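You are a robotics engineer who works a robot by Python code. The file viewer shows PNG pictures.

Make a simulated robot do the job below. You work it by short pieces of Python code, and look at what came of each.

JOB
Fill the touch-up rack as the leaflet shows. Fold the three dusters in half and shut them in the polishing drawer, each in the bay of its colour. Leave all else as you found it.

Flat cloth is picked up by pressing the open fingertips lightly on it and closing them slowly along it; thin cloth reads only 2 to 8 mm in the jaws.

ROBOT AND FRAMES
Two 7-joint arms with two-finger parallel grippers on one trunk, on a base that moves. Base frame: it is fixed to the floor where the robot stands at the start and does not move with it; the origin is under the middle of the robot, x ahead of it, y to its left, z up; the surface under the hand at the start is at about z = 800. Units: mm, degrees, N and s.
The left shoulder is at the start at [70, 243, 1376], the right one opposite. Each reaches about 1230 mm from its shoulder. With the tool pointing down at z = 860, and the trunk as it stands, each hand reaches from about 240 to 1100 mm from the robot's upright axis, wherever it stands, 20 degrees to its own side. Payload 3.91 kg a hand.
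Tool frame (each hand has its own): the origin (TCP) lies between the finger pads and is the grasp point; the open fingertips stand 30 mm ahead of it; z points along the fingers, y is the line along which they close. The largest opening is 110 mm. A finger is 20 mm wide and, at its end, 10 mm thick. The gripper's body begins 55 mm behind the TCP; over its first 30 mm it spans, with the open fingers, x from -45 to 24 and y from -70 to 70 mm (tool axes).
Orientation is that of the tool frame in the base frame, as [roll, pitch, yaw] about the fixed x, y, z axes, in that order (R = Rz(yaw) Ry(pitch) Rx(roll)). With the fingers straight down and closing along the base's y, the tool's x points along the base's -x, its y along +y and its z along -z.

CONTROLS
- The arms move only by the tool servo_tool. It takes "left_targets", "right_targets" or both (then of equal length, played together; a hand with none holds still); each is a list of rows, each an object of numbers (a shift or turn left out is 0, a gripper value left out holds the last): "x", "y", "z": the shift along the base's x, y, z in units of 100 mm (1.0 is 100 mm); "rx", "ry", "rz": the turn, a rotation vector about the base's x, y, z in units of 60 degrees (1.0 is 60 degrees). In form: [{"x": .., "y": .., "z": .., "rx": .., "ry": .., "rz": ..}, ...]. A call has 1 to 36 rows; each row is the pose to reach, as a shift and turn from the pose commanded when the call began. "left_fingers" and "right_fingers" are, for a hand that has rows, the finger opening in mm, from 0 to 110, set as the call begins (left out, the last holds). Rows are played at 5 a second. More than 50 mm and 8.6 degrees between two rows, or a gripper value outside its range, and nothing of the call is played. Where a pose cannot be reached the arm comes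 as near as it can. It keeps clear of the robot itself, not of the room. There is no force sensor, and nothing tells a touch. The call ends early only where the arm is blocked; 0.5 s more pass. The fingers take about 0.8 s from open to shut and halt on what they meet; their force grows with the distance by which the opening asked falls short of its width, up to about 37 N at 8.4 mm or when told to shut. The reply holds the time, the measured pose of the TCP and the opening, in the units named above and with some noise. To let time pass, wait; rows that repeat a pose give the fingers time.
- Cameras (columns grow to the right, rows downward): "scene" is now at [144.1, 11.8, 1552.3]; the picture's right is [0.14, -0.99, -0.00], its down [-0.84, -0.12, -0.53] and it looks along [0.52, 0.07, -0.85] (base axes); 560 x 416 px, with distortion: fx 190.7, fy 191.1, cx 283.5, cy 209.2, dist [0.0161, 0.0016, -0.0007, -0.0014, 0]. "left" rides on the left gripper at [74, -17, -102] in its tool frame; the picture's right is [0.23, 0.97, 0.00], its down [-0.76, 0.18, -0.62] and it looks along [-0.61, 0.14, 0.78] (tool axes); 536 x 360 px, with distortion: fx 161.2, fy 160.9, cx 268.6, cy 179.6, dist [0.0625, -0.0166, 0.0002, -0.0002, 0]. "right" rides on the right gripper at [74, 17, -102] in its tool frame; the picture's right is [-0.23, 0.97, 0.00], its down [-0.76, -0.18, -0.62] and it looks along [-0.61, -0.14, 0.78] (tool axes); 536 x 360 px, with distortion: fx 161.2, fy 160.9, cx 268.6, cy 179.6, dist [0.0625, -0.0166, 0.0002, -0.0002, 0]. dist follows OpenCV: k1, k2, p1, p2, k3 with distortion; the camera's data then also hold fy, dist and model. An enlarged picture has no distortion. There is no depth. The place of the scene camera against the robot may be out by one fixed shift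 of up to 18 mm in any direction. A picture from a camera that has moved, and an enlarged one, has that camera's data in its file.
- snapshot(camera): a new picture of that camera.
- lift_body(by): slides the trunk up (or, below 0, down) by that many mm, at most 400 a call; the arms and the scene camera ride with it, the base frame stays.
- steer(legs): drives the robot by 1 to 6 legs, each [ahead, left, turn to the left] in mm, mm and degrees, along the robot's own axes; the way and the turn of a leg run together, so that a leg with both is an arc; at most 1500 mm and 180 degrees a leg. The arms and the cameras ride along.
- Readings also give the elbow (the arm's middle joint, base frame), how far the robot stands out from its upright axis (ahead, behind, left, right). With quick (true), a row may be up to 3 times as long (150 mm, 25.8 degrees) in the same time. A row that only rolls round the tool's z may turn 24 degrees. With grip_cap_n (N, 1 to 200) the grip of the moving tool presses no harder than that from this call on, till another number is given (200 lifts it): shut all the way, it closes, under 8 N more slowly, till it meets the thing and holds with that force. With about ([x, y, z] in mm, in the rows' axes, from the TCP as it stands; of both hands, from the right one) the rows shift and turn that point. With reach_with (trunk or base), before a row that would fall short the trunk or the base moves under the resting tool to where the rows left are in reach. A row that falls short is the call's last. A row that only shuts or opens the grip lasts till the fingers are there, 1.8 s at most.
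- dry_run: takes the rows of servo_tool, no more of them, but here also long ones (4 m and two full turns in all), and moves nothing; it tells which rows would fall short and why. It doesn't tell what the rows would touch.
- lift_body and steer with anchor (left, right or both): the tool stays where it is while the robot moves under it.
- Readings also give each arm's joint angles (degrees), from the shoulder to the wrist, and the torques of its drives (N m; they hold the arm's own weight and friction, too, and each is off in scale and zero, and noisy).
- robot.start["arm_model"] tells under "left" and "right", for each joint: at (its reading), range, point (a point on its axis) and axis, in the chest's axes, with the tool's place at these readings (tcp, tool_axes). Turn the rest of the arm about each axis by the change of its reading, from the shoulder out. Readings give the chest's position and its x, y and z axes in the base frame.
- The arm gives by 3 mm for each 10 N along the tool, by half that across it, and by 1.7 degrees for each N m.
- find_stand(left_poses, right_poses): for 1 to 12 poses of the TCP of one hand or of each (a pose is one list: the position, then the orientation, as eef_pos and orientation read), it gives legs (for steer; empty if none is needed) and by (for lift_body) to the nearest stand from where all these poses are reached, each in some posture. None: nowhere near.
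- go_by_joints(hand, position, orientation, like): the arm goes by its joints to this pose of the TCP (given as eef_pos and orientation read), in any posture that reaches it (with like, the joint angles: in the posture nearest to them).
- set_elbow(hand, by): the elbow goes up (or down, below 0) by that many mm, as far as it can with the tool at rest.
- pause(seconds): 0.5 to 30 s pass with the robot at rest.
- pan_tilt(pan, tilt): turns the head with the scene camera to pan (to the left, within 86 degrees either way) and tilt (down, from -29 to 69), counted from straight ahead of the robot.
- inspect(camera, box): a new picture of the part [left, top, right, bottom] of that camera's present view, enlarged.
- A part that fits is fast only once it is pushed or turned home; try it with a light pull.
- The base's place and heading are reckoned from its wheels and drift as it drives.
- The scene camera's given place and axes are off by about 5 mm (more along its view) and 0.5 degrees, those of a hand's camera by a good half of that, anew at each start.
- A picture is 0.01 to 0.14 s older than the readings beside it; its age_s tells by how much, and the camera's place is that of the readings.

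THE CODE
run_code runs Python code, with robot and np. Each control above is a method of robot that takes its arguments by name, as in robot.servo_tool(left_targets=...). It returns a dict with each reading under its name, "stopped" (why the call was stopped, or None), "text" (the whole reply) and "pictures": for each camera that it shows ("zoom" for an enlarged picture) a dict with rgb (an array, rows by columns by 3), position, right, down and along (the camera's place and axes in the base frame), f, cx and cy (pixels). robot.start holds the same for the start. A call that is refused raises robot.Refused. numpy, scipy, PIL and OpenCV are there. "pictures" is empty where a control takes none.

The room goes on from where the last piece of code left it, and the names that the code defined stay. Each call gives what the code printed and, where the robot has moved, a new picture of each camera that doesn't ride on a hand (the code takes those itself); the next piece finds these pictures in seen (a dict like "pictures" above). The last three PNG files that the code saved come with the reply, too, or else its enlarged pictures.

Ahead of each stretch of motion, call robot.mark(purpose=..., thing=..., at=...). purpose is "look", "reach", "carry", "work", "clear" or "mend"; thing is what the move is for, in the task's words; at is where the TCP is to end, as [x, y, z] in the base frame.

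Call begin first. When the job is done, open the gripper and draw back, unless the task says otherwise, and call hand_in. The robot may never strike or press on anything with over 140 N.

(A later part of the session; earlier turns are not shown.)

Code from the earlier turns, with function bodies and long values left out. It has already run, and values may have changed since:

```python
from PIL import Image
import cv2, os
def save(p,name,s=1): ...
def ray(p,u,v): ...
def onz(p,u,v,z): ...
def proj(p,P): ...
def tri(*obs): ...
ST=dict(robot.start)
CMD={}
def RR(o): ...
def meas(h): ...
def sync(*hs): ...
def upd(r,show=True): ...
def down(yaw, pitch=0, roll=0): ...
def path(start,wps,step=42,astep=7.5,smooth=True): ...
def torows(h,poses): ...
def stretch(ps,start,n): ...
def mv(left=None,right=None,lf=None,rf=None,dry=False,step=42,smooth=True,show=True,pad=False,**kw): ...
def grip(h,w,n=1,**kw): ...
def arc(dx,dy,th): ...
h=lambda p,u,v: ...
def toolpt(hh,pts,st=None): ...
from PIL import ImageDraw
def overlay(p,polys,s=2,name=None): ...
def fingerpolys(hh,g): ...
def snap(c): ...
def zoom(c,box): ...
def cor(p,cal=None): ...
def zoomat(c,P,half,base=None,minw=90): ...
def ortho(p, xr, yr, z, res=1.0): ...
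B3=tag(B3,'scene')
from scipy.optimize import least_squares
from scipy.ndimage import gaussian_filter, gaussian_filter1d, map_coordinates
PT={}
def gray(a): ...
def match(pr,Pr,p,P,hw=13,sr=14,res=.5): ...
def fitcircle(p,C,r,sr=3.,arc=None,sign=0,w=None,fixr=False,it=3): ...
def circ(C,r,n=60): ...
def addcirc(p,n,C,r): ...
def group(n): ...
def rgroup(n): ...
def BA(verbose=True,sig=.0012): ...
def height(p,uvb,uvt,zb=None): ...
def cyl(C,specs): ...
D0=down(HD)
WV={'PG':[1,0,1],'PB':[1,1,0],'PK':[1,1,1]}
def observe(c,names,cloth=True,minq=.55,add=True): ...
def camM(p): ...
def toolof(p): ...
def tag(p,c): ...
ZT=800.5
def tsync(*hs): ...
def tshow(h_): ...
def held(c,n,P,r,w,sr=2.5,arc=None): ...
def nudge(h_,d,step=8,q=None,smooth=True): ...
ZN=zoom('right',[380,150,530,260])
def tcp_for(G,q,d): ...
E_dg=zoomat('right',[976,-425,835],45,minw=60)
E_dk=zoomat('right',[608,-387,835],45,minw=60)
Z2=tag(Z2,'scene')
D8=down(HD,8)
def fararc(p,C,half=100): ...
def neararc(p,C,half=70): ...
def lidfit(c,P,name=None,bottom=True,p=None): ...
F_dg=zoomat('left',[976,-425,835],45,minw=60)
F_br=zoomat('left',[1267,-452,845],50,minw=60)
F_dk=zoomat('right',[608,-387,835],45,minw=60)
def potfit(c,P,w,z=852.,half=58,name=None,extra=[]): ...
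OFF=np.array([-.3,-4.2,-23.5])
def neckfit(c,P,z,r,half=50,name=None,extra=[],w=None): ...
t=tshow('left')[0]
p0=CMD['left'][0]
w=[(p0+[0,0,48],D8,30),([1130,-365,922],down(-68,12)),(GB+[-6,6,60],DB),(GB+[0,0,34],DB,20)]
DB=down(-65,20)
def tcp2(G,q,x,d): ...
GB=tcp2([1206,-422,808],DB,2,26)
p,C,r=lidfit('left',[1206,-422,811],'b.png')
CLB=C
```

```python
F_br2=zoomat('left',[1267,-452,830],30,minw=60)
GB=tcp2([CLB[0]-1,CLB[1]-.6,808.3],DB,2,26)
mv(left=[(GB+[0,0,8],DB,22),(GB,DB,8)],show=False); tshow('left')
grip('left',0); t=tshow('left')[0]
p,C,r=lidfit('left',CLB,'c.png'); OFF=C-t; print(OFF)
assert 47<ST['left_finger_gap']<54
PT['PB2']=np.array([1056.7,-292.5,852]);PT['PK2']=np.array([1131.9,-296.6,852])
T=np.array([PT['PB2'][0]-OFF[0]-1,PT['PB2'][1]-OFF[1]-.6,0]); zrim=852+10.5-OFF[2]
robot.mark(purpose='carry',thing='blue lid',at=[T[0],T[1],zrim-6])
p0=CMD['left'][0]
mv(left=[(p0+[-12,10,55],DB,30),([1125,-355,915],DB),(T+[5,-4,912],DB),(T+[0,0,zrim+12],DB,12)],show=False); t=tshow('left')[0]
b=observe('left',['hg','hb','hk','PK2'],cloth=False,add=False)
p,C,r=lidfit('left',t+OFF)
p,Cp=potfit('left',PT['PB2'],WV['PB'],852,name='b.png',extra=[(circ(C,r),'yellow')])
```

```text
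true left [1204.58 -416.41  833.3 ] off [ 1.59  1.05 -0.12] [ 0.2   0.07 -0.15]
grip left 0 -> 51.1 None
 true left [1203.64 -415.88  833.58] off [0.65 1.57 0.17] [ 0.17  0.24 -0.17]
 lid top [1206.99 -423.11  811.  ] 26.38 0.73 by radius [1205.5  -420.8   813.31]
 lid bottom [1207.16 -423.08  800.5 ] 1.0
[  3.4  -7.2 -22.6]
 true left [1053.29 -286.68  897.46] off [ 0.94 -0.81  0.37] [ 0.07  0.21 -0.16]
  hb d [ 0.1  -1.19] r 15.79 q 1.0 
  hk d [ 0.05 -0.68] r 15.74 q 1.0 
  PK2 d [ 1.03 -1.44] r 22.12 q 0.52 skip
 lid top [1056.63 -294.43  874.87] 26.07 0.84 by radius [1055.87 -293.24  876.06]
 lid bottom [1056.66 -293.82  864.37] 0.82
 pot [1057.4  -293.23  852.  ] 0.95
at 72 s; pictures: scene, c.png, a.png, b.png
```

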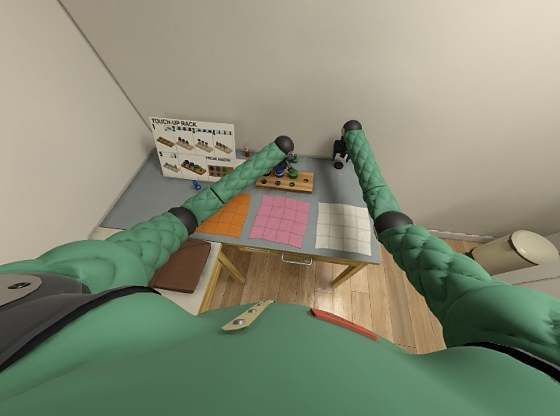

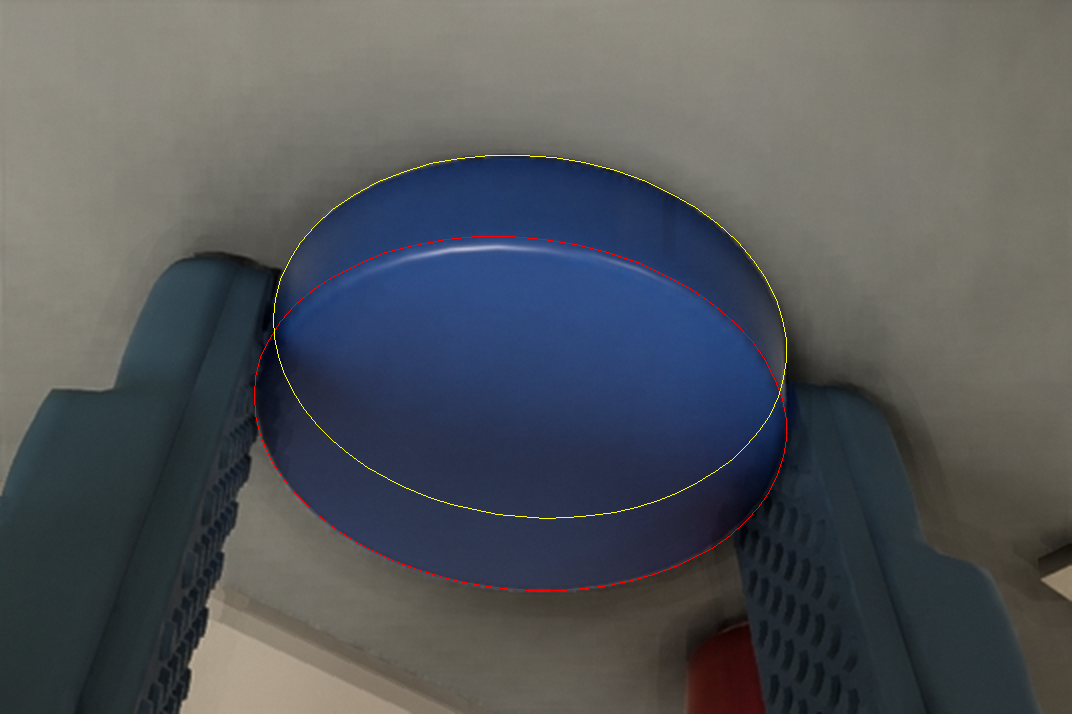

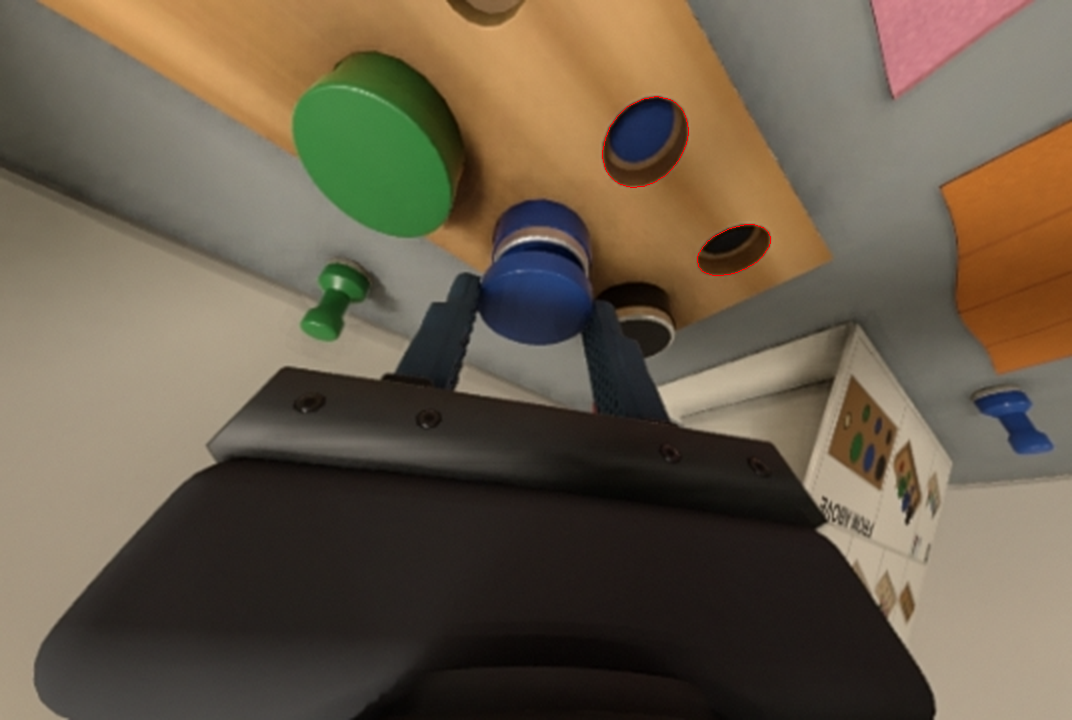

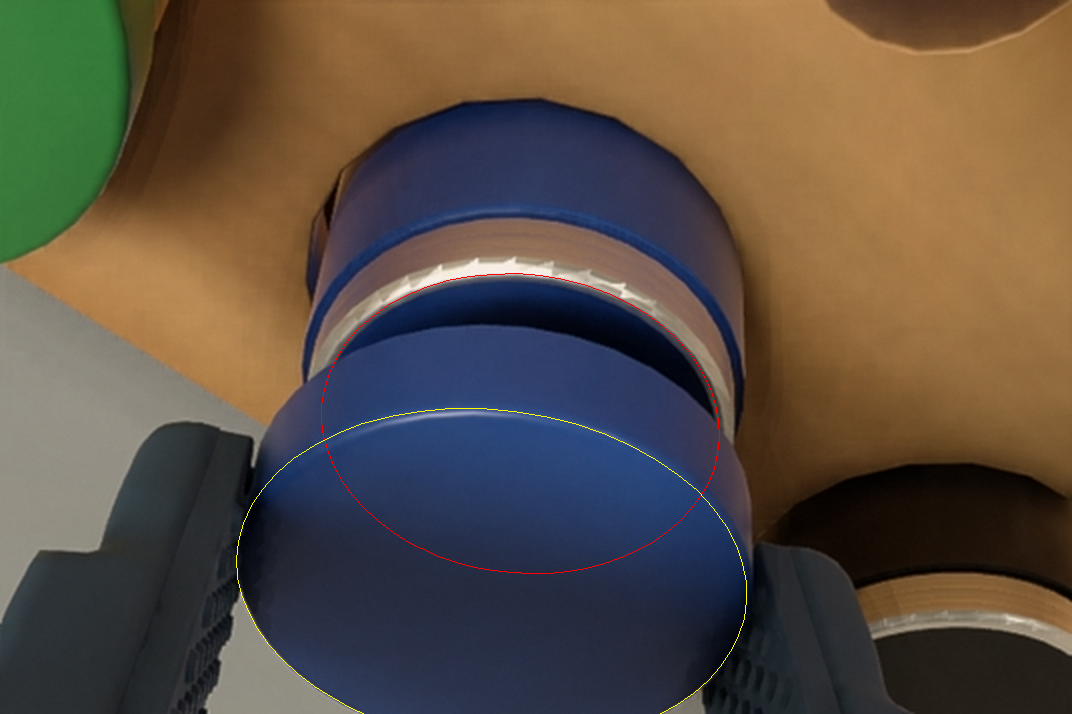

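```python
OFF=np.array([3.1,-7.0,-22.0])
robot.mark(purpose='work',thing='blue lid (press home)',at=[1054.4,-286.8,878.5])
p0=CMD['left'][0]; print(ST['left_joint torques'])
mv(left=[(p0+[1.1,-.1,-6],DB,6),(p0+[1.1,-.1,-21],DB,3)],smooth=False,show=False); t=tshow('left')[0]; print(ST['left_joint torques'],ST['left_finger_gap'])
p,C,r=lidfit('left',t+OFF,'b.png',bottom=False)
if t[2]<881:
    nudge('left',[0,0,-7],step=3.5,smooth=False); t=tshow('left')[0]; print(ST['left_joint torques'],ST['left_finger_gap'])
    p,C,r=lidfit('left',t+OFF,'c.png',bottom=False)
```

```text
[37.56, 1.58, 12.26, 8.72, -0.64, 0.53, -0.31]
 true left [1053.52 -285.72  878.63] off [0.07 0.25 2.55] [ 0.11  0.08 -0.05]
[34.93, 1.09, 11.44, 7.61, -0.42, 0.67, -0.25] 51.1
 lid top [1056.59 -292.91  856.63] 25.86 0.84 by radius [1056.32 -292.5   857.04]
 true left [1054.24 -285.8   876.8 ] off [0.79 0.17 7.71] [-0.2  -0.   -0.04]
[25.01, 1.21, 7.37, 2.93, 0.84, 0.43, -0.28] 51.0
 lid top [1057.54 -293.33  854.8 ] 25.89 0.84 by radius [1057.2  -292.8   855.31]
at 74 s; pictures: scene, b.png, c.png
```

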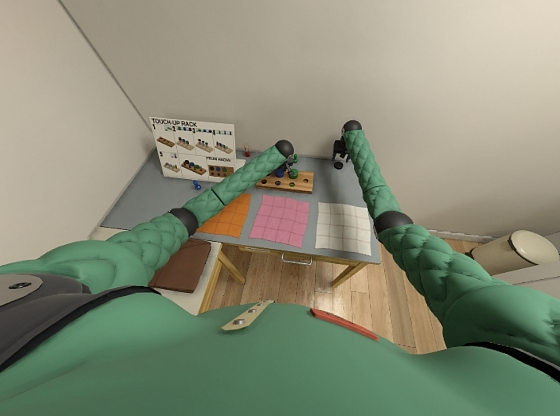

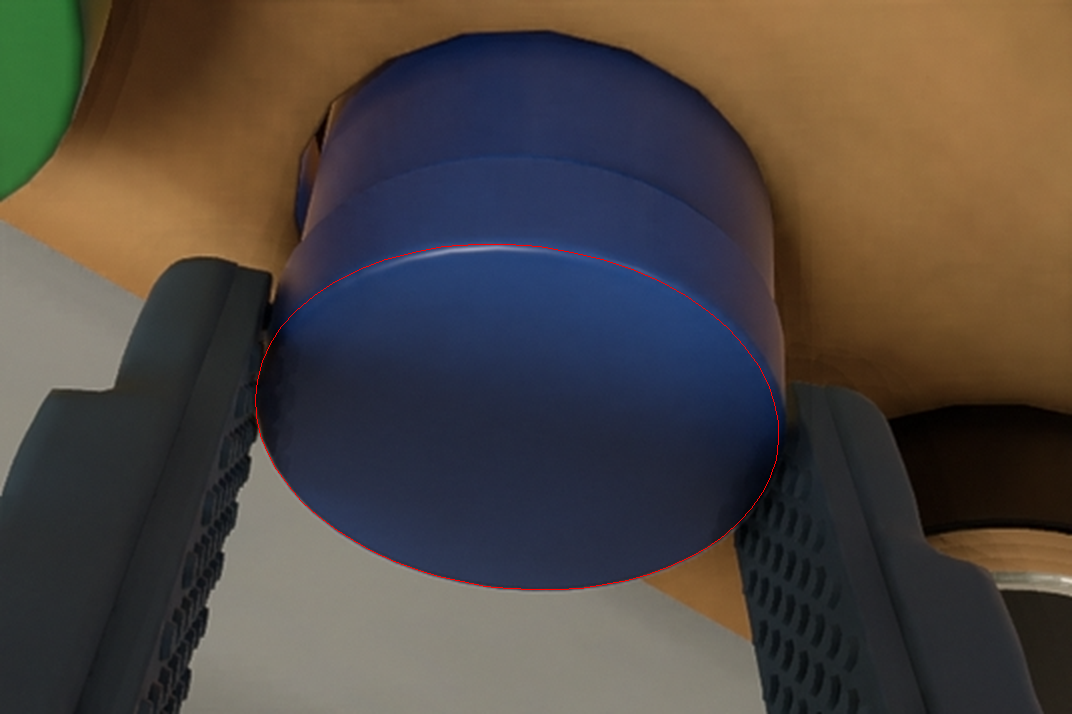

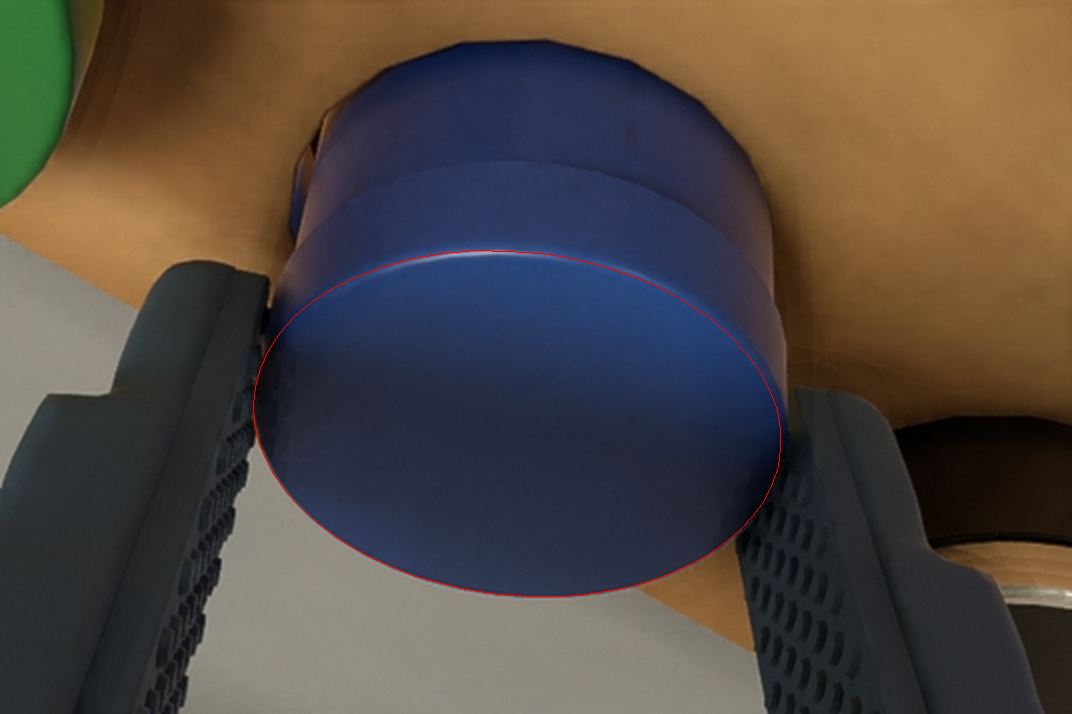

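```python
robot.mark(purpose='work',thing='blue lid (light pull)',at=[1054,-286,883])
p0=CMD['left'][0]
mv(left=[([p0[0],p0[1],877],DB,8),([p0[0],p0[1],882.5],DB,3)],smooth=False,show=False); t=tshow('left')[0]
p,C,r=lidfit('left',t+OFF,'b.png',bottom=False)
```

```text
true left [1053.76 -285.43  884.29] off [0.31 0.54 1.79] [-0.27  0.   -0.09]
 lid top [1057.32 -293.33  862.29] 25.86 0.83 by radius [1057.05 -292.91  862.7 ]
at 75 s; pictures: scene, b.png
```

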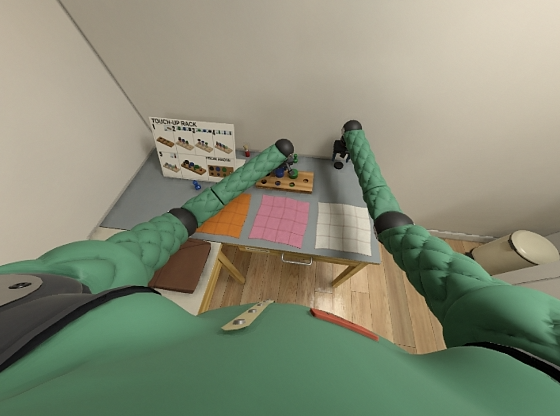

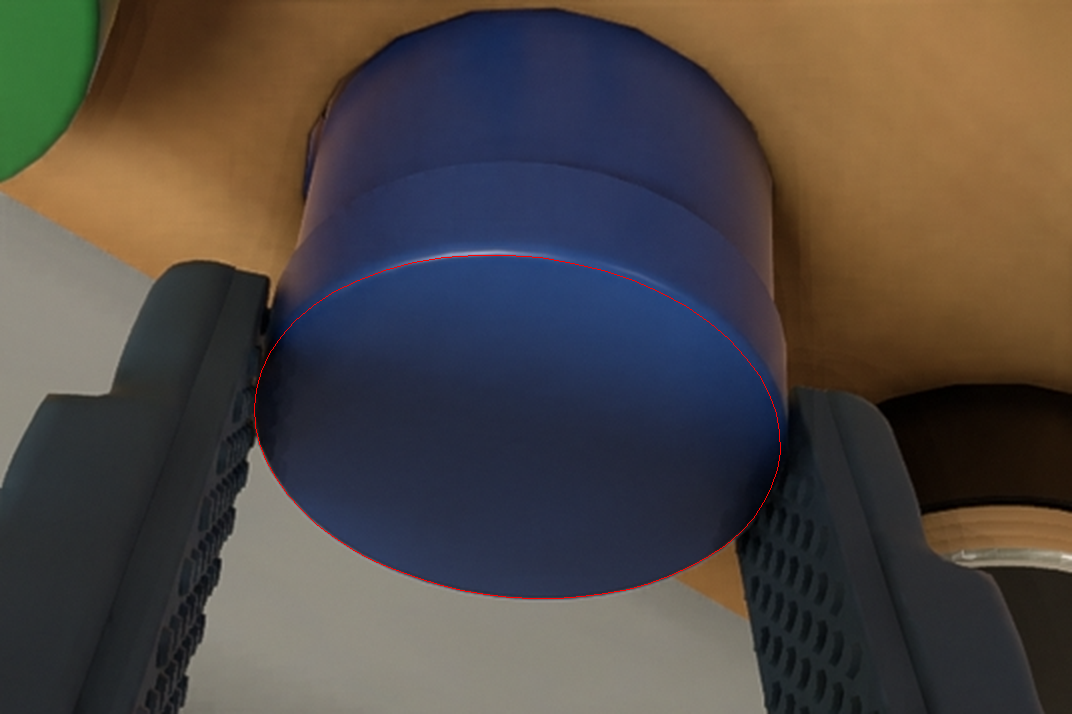

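```python
robot.mark(purpose='carry',thing='blue pot with its lid (back on its floor)',at=[1054,-286,877])
p0=CMD['left'][0]
mv(left=[([p0[0],p0[1],874],DB,4.5)],smooth=False,show=False); t=tshow('left')[0]
G_sb=zoom('scene',[175,168,225,205]); save(G_sb,'a.png',2)
G_sg=zoom('scene',[272,142,318,176])
W=Image.new('RGB',(1072,720)); 
for i,p in enumerate((F_dg,F_dk,E_dk,F_br)): W.paste(Image.fromarray(p['rgb'].astype('uint8')),((i%2)*536,(i//2)*360))
W.save('b.png'); save(G_sg,'c.png',2)
```

```text
true left [1054.46 -285.11  877.38] off [1.01 0.86 3.38] [-0.21  0.01 -0.14]
at 75 s; pictures: scene, a.png, b.png, c.png
```

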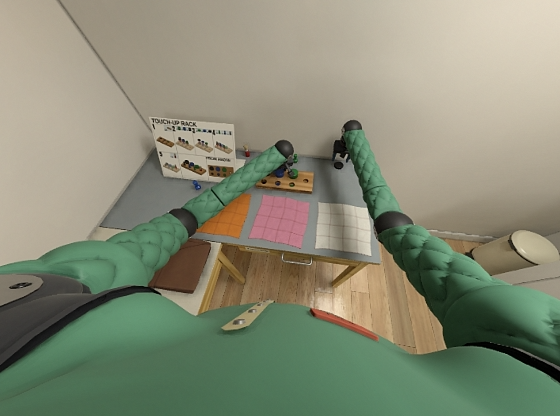

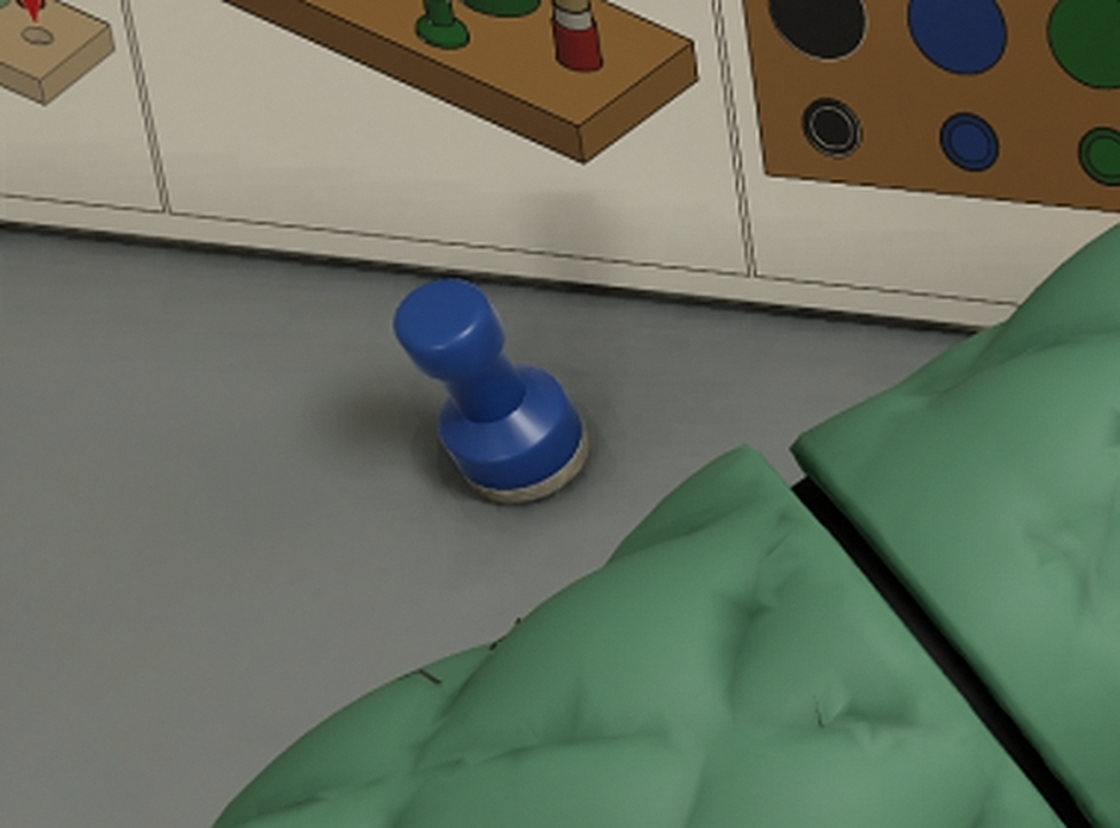

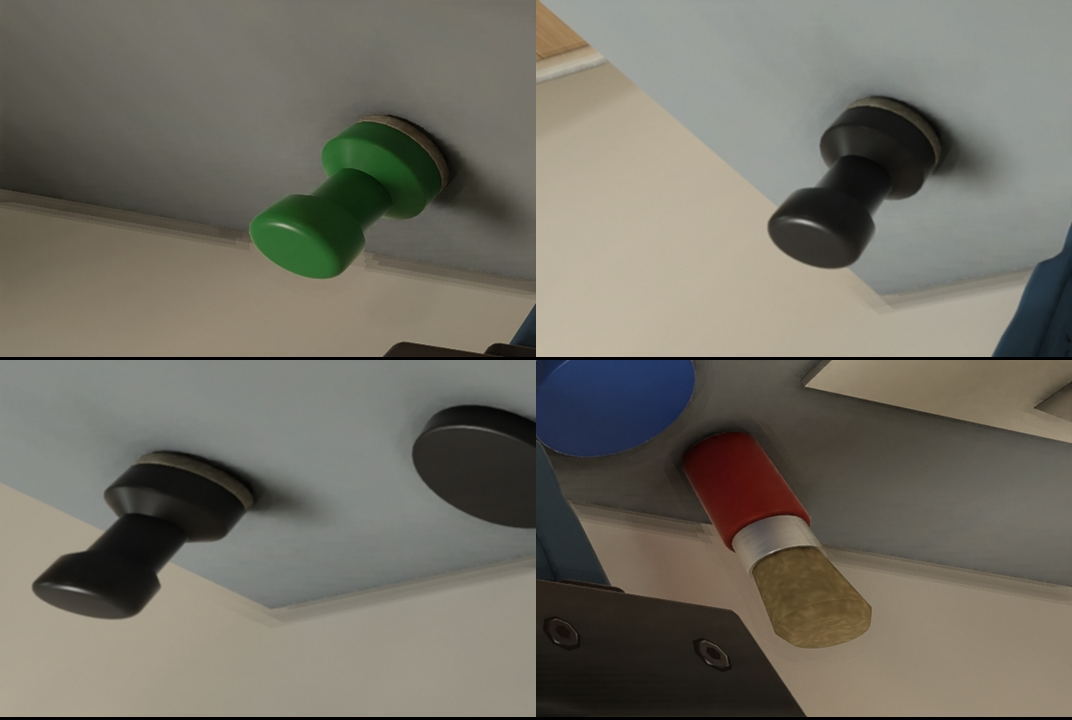

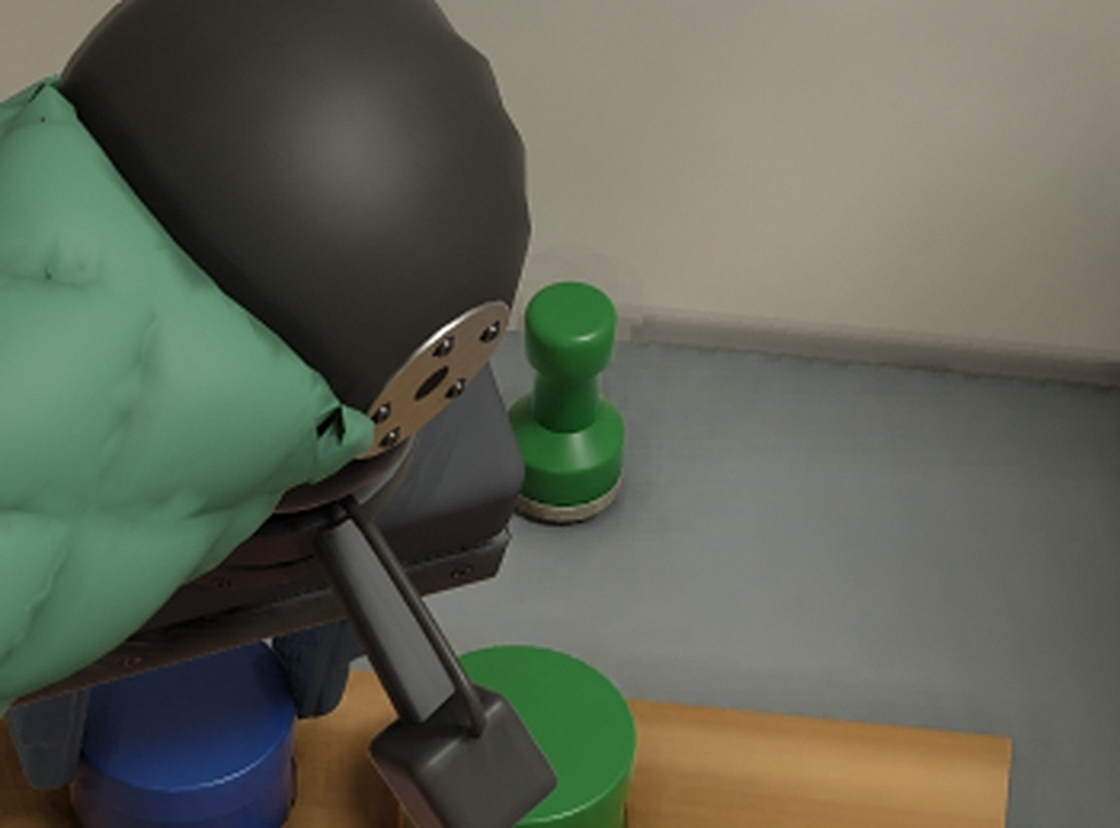

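```python
def silh(p,C,prof,ax=(0,0)):
    # outline points (3D) and image normals of a solid of revolution
    q=cor(p); S=4; H,W=p['rgb'].shape[:2]; m=np.zeros((H*S,W*S),'uint8'); rings=[circ([C[0]+ax[0]*z,C[1]+ax[1]*z,C[2]+z],r,90) for z,r in prof]
    uv=[(proj(q,r_)+.5)*S-.5 for r_ in rings]
    for a,b in zip(uv[:-1],uv[1:]): cv2.fillConvexPoly(m,cv2.convexHull(np.round(np.vstack([a,b])*8).astype('int32')),255,shift=3)
    c=max(cv2.findContours(m,cv2.RETR_EXTERNAL,cv2.CHAIN_APPROX_NONE)[0],key=len)[:,0].astype(float)
    c=gaussian_filter1d(c,6,axis=0,mode='wrap'); tg=np.roll(c,-6,0)-np.roll(c,6,0); n=np.stack([tg[:,1],-tg[:,0]],1); n/=np.linalg.norm(n,axis=1)[:,None]+1e-9
    c=((c+.5)/S-.5)[::12]; n=n[::12]
    al=np.vstack([circ([C[0]+ax[0]*z,C[1]+ax[1]*z,C[2]+z],r,120) for (z0,r0),(z1_,r1) in zip(prof[:-1],prof[1:]) for z,r in zip(np.linspace(z0,z1_,8),np.linspace(r0,r1,8))]); au=proj(q,al)
    from scipy.spatial import cKDTree
    return c,n,al[cKDTree(au).query(c)[1]]
def fitsolid(ps,C,prof,free=(0,1),sr=2.5,it=4,mask=None,verbose=True):
    C=np.array(C,float)
    for k in range(it):
        A=[];B=[]
        for p in ps:
            q=cor(p); c,n,X=silh(p,C,prof); sc=p['f']/np.linalg.norm(X-q['position'],axis=1).mean()*1.2; s=np.arange(-1,1,.04)*max(3,sr*sc/(1+k*.7))
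            img=gaussian_filter(p['rgb'].astype('float32'),(.7,.7,0)); uv=c[:,None]+n[:,None]*s[None,:,None]
            V=np.stack([map_coordinates(img[...,j],[uv[...,1],uv[...,0]],order=1,cval=np.nan) for j in range(3)],-1); g=np.linalg.norm(np.gradient(V,axis=1),axis=-1)
            ok=~np.isnan(g).any(1); g=np.nan_to_num(g); j=g.argmax(1); ok&=(j>0)&(j<len(s)-1)&(g.max(1)>.25*np.median(g.max(1)))
            if mask: ok&=mask(X-C,c)
            J=np.stack([((proj(q,X+np.eye(3)[f])-proj(q,X))*n).sum(1) for f in free],1)
            A.append(J[ok]/sc);B.append(s[j][ok]/sc)
        A=np.vstack(A);B=np.concatenate(B); f=least_squares(lambda x:A@x-B,np.zeros(len(free)),loss='cauchy',f_scale=.3); C[list(free)]+=f.x
    if verbose:
        with np.printoptions(precision=2): print(' solid',C,'inl',round(float((np.abs(f.fun)<.5).mean()),2))
    return C
def showsolid(ps,Cs,prof,name,s=1):
    ims=[]
    for p,C in zip(ps,Cs):
        im=overlay(cor(p),[],s); d=ImageDraw.Draw(im); c,_,_=silh(p,C,prof); c=(c+.5)*s-.5; d.line([tuple(a) for a in c],fill='red'); ims.append(im)
    w=max(i.width for i in ims);hh=max(i.height for i in ims); W=Image.new('RGB',(w*min(2,len(ims)),hh*((len(ims)+1)//2)))
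    for i,im in enumerate(ims): W.paste(im,((i%2)*w,(i//2)*hh))
    W.save(name)
T_,e=tri((cor(G_sg),571/2,313/2),(cor(F_dg),294,249),(cor(E_dg),483/2,513/2)); print('green top',T_,e)
T2,e=tri((cor(F_dk),807-536,242),(cor(E_dk),85,598-360),(cor(B3),821/2,279/2)); print('black top',T2,e)
T3=onz(cor(G_sb),443/2,314/2,T_[2]); print('blue top',T3)
T4,e=tri((cor(F_br),823-536,630-360),(cor(Z2),65/2,100/2),(cor(ZN),845/2,648/2)); print('brush top',T4,e)
DP=[(0,13.5),(1,14.5),(5,14.5),(5.1,15),(17,15),(23,8),(38,8),(43,11),(54,11),(56,9.5)]
Cg=fitsolid([G_sg,F_dg,E_dg],[T_[0],T_[1],ZT],DP); Ck=fitsolid([F_dk,E_dk],[T2[0],T2[1],ZT],DP); Cb=fitsolid([G_sb],[T3[0],T3[1],ZT],DP)
showsolid([G_sg,F_dg,E_dg,F_dk,E_dk,G_sb],[Cg,Cg,Cg,Ck,Ck,Cb],DP,'a.png')
BP=[(0,12),(1,13),(42,13),(43,11),(56,11),(80,13),(86,10)]
Cr=fitsolid([Z2,F_br,ZN],[T4[0],T4[1],ZT],BP); showsolid([Z2,F_br,ZN,F_br2],[Cr]*4,BP,'b.png')
```

```text
green top [ 977.6 -422.5  854.2] [0.6, 1.0, 0.7]
black top [ 611.9 -382.6  853. ] [1.5, 1.2, 0.7]
blue top [1482.9 -176.9  854.2]
brush top [1266.6 -446.8  874.2] [1.1, 1.1, 0.7]
 solid [ 977.85 -422.67  800.5 ] inl 0.56
 solid [ 614.32 -380.94  800.5 ] inl 0.57
 solid [1483.68 -176.91  800.5 ] inl 0.62
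 solid [1267.37 -447.67  800.5 ] inl 0.56
at 75 s; pictures: a.png, b.png
```

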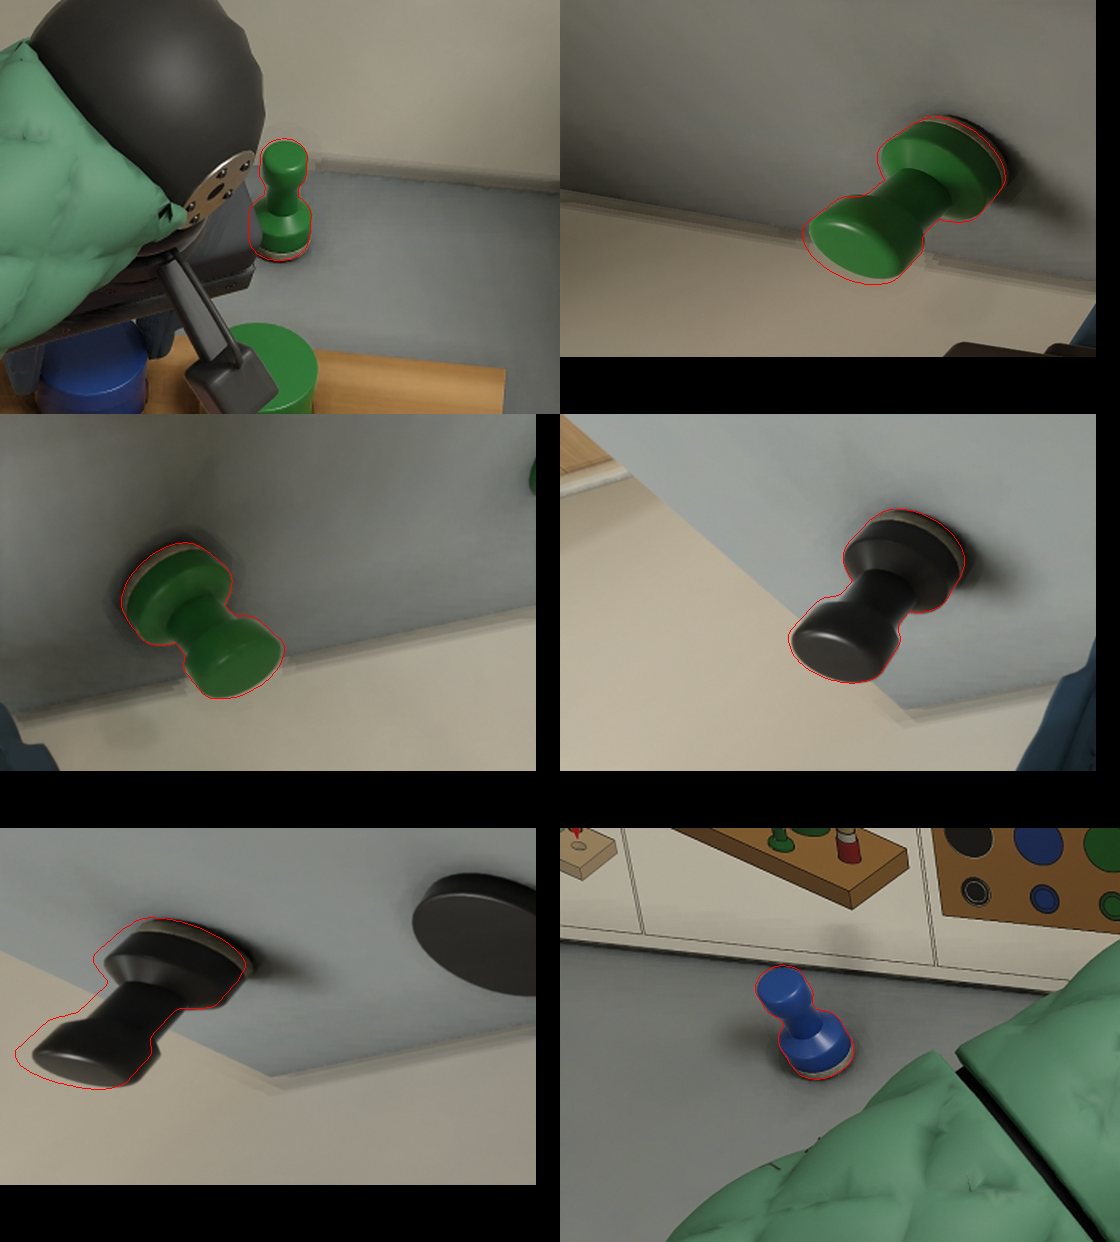

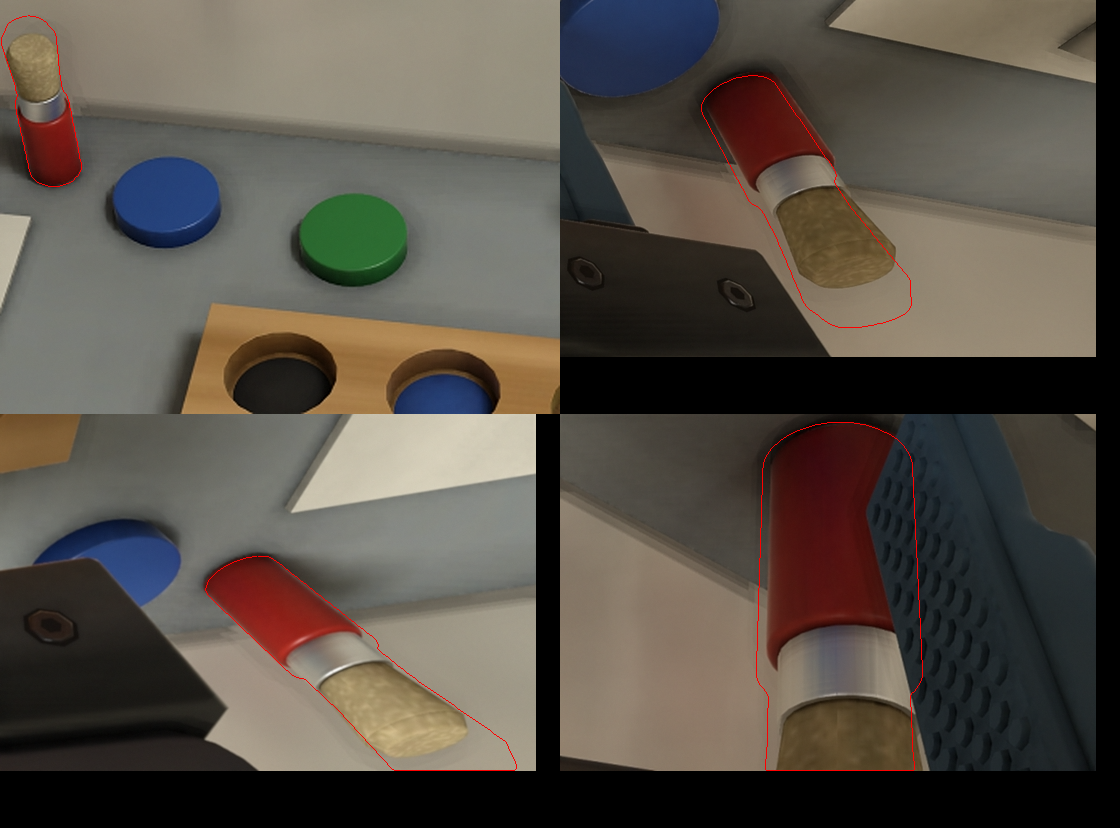

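```python
DP=[(0,13.3),(1,14),(5,14),(5.1,14.4),(16.5,14.4),(22.5,7.6),(37,7.6),(42,10.5),(52.5,10.5),(54,9.2)]
BP=[(0,11),(1,12),(38,12),(39,10.5),(50,10.5),(69,12),(74,9.5)]
CMD['right']=(CMD['right'][0]+[1.3,1.0,.8],CMD['right'][1])
robot.mark(purpose='clear',thing='blue lid',at=[1054,-286,930])
grip('left',66)
GK=tcp_for([723.7,-409,807.3],D8,26)
robot.mark(purpose='reach',thing='black lid',at=list(GK))
p0=CMD['left'][0]
mv(left=[(p0+[0,0,55],DB,30),([1170,-205,950],down(-75,12)),([1440,-165,935],D0),([1483.5,-177,905],D0,25)],right=[(GK+[0,0,8],D8,5),(GK,D8,3)]); tshow('left'); tshow('right')
grip('right',0); t=tshow('right')[0]
p,C,r=lidfit('right',[723.7,-409,811],'b.png'); OFF=C-t; print(OFF)
save(snap('left'),'a.png',2)
```

```text
grip left 66 -> 65.9 None
t 80.2 stopped None
  left [1483.7, -174.1, 905.5] [-180.0, 0.1, 86.8] gap 65.9 elbow [1627.9, 310.2, 1167.2] err [0.2 2.9 0.5]
  right [723.6, -405.0, 831.7] [180.0, 8.3, 87.4] gap 65.8 elbow [645.3, 126.0, 1065.4] err [-0.3  0.4 -1.3]
 true left [1484.09 -176.28  904.51] off [ 0.59  0.72 -0.49] [-0.17  0.06 -0.21]
 true right [ 723.39 -403.79  832.17] off [-0.49  1.6  -0.87] [-0.34  0.    0.09]
grip right 0 -> 50.8 None
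 true right [ 723.31 -405.43  831.79] off [-0.56 -0.05 -1.26] [-0.15 -0.27  0.22]
 lid top [ 723.6  -409.02  811.  ] 25.98 0.78 by radius [ 723.79 -408.22  811.98]
 lid bottom [ 723.37 -409.89  800.5 ] 0.78
[  0.3  -3.6 -20.8]
at 81 s; pictures: scene, b.png, a.png
```

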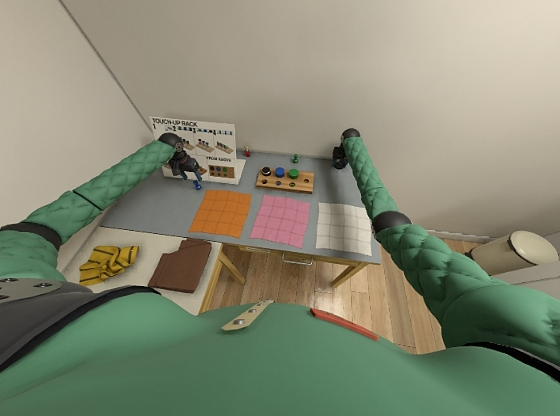

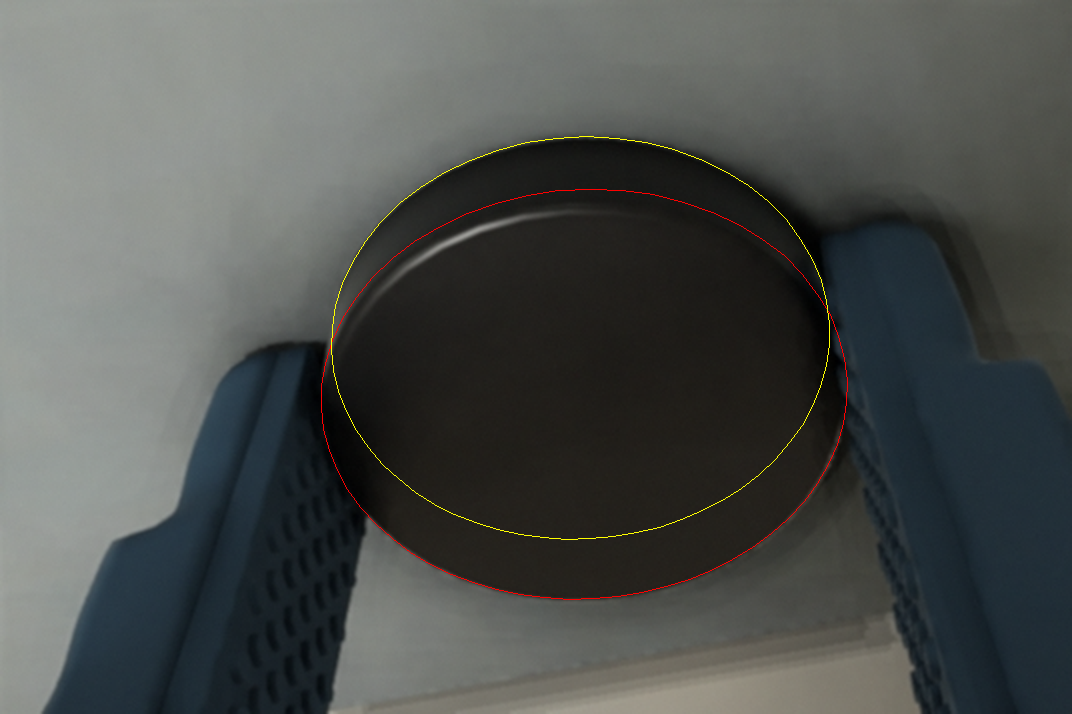

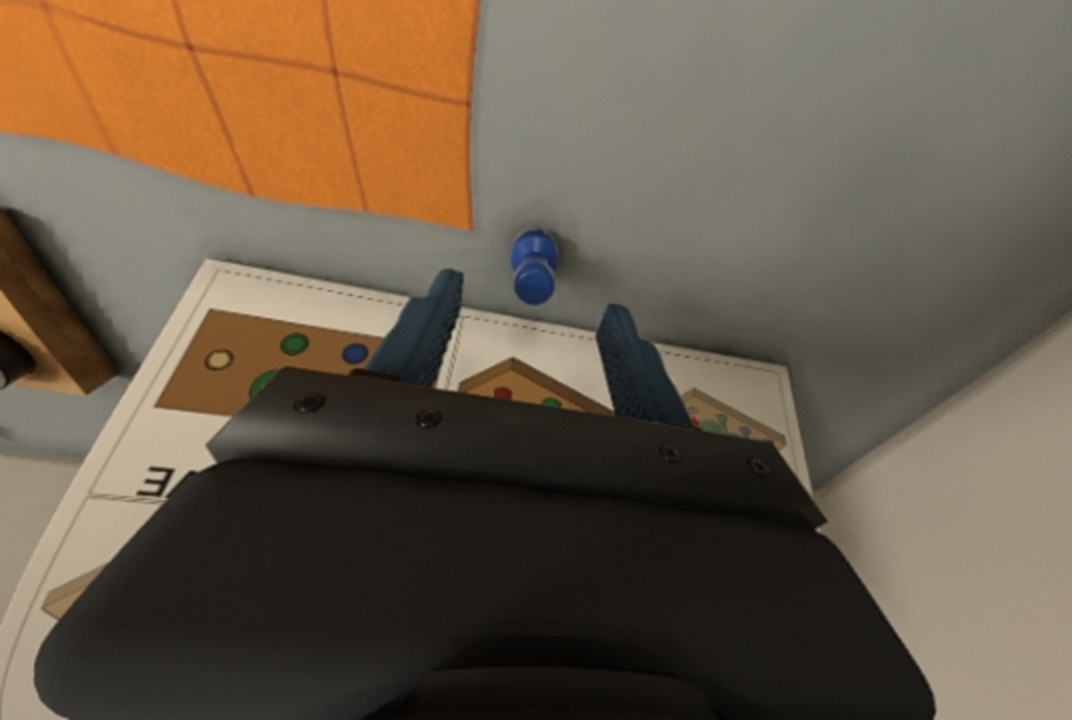

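```python
OFF=np.array([.2,-4.0,-20.8])
T=np.array([PT['PK2'][0]-OFF[0],PT['PK2'][1]-OFF[1],0]); zrim=852+10.5-OFF[2]
robot.mark(purpose='carry',thing='black lid',at=[T[0],T[1],zrim-6])
p0=CMD['right'][0]
mv(right=[(p0+[10,8,55],D8,30),([850,-355,918],D8),(T+[-8,-1,916],D8),(T+[0,0,zrim+13],D8,12)],show=False); t=tshow('right')[0]
b=observe('right',['hg','hb','hk'],cloth=False,add=False)
p,C,r=lidfit('right',t+OFF)
p,Cp=potfit('right',PT['PK2'],WV['PK'],852,name='b.png',extra=[(circ(C,r),'yellow')])
```

```text
true right [1131.75 -291.33  896.31] off [0.05 1.27 0.01] [-0.04 -0.29  0.16]
  hg d [0.8  0.59] r 15.79 q 1.0 
  hb d [0.26 0.65] r 15.81 q 1.0 
  hk d [0.23 0.71] r 15.8 q 1.0 
 lid top [1131.96 -295.34  875.51] 25.64 0.83 by radius [1131.87 -295.73  875.03]
 lid bottom [1132.53 -293.37  865.01] 0.25
 pot [1132.64 -295.85  852.  ] 0.97
at 85 s; pictures: scene, a.png, b.png
```

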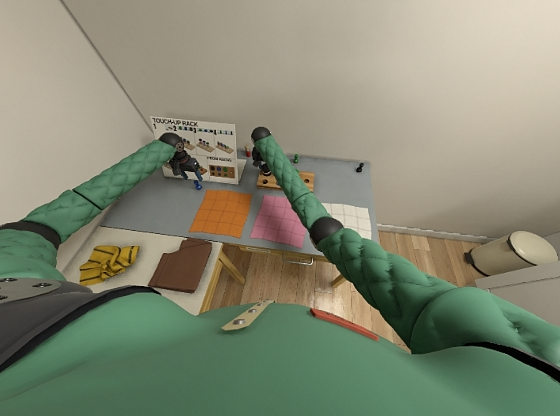

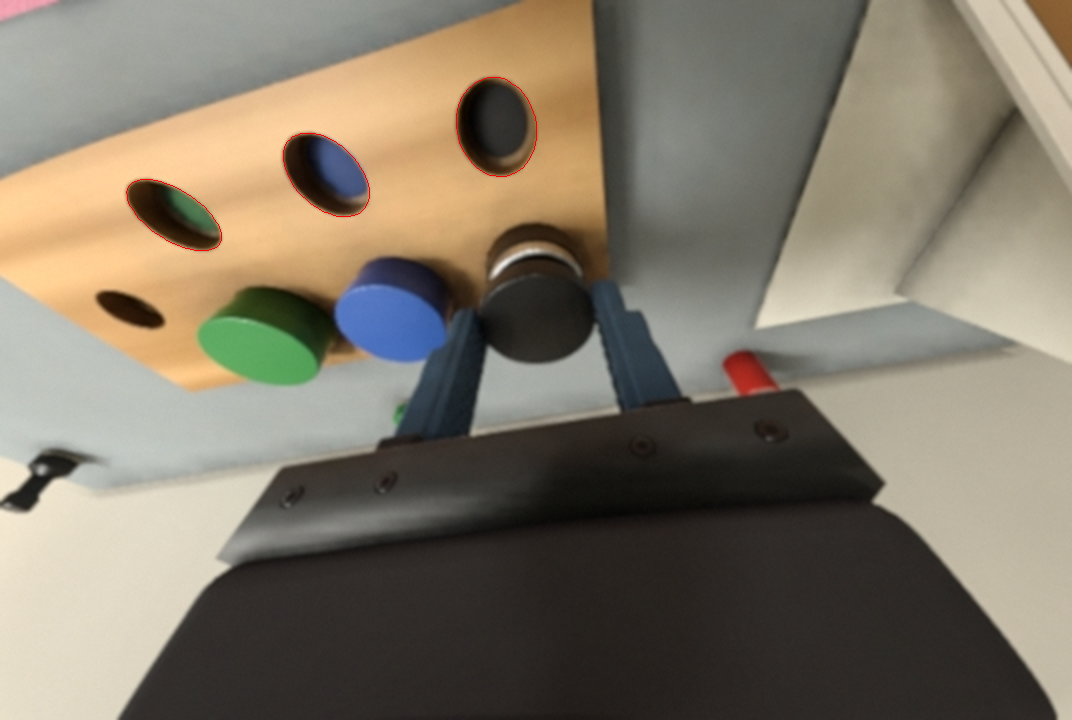

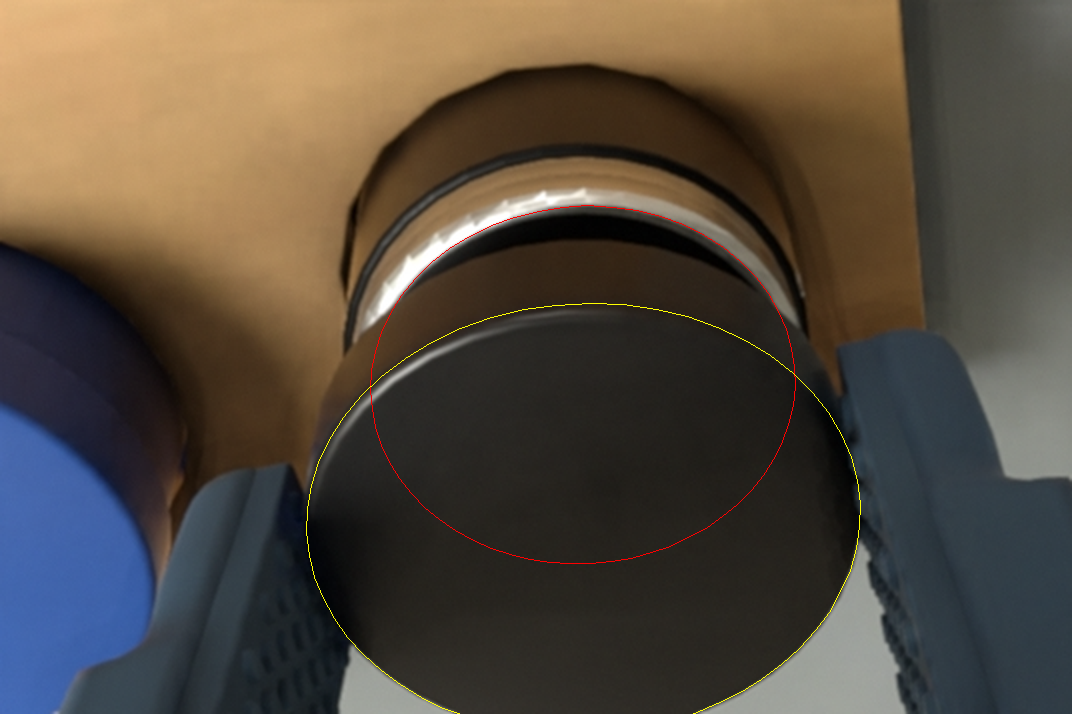

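```python
robot.mark(purpose='work',thing='black lid (press home)',at=[1132.4,-292.5,877])
p0=CMD['right'][0]; print(ST['right_joint torques'])
mv(right=[(p0+[.6,-.8,-6],D8,6),(p0+[.6,-.8,-27],D8,3)],smooth=False,show=False); t=tshow('right')[0]; print(ST['right_joint torques'],ST['right_finger_gap'])
p,C,r=lidfit('right',t+OFF,'b.png',bottom=False)
if t[2]<879:
    robot.mark(purpose='work',thing='black lid (light pull)',at=[1132.4,-292.5,882])
    p0=CMD['right'][0]
    mv(right=[([p0[0],p0[1],876],D8,8),([p0[0],p0[1],881.5],D8,3)],smooth=False,show=False); t=tshow('right')[0]
    p,C,r=lidfit('right',t+OFF,'c.png',bottom=False)
```

```text
[42.25, -22.33, 3.05, 16.21, 0.58, -0.01, 0.01]
 true right [1133.56 -291.67  876.53] off [1.26 1.73 7.23] [-0.27 -0.09  0.11]
[29.49, -16.24, 2.19, 7.14, 1.09, 0.42, 0.03] 50.8
 lid top [1133.53 -295.92  855.73] 25.66 0.83 by radius [1133.45 -296.23  855.35]
 true right [1132.14 -292.79  879.99] off [-0.16  0.61 -1.51] [-0.16 -0.3   0.07]
 lid top [1132.15 -296.95  859.19] 25.78 0.84 by radius [1132.18 -296.84  859.32]
at 88 s; pictures: scene, b.png, c.png
```

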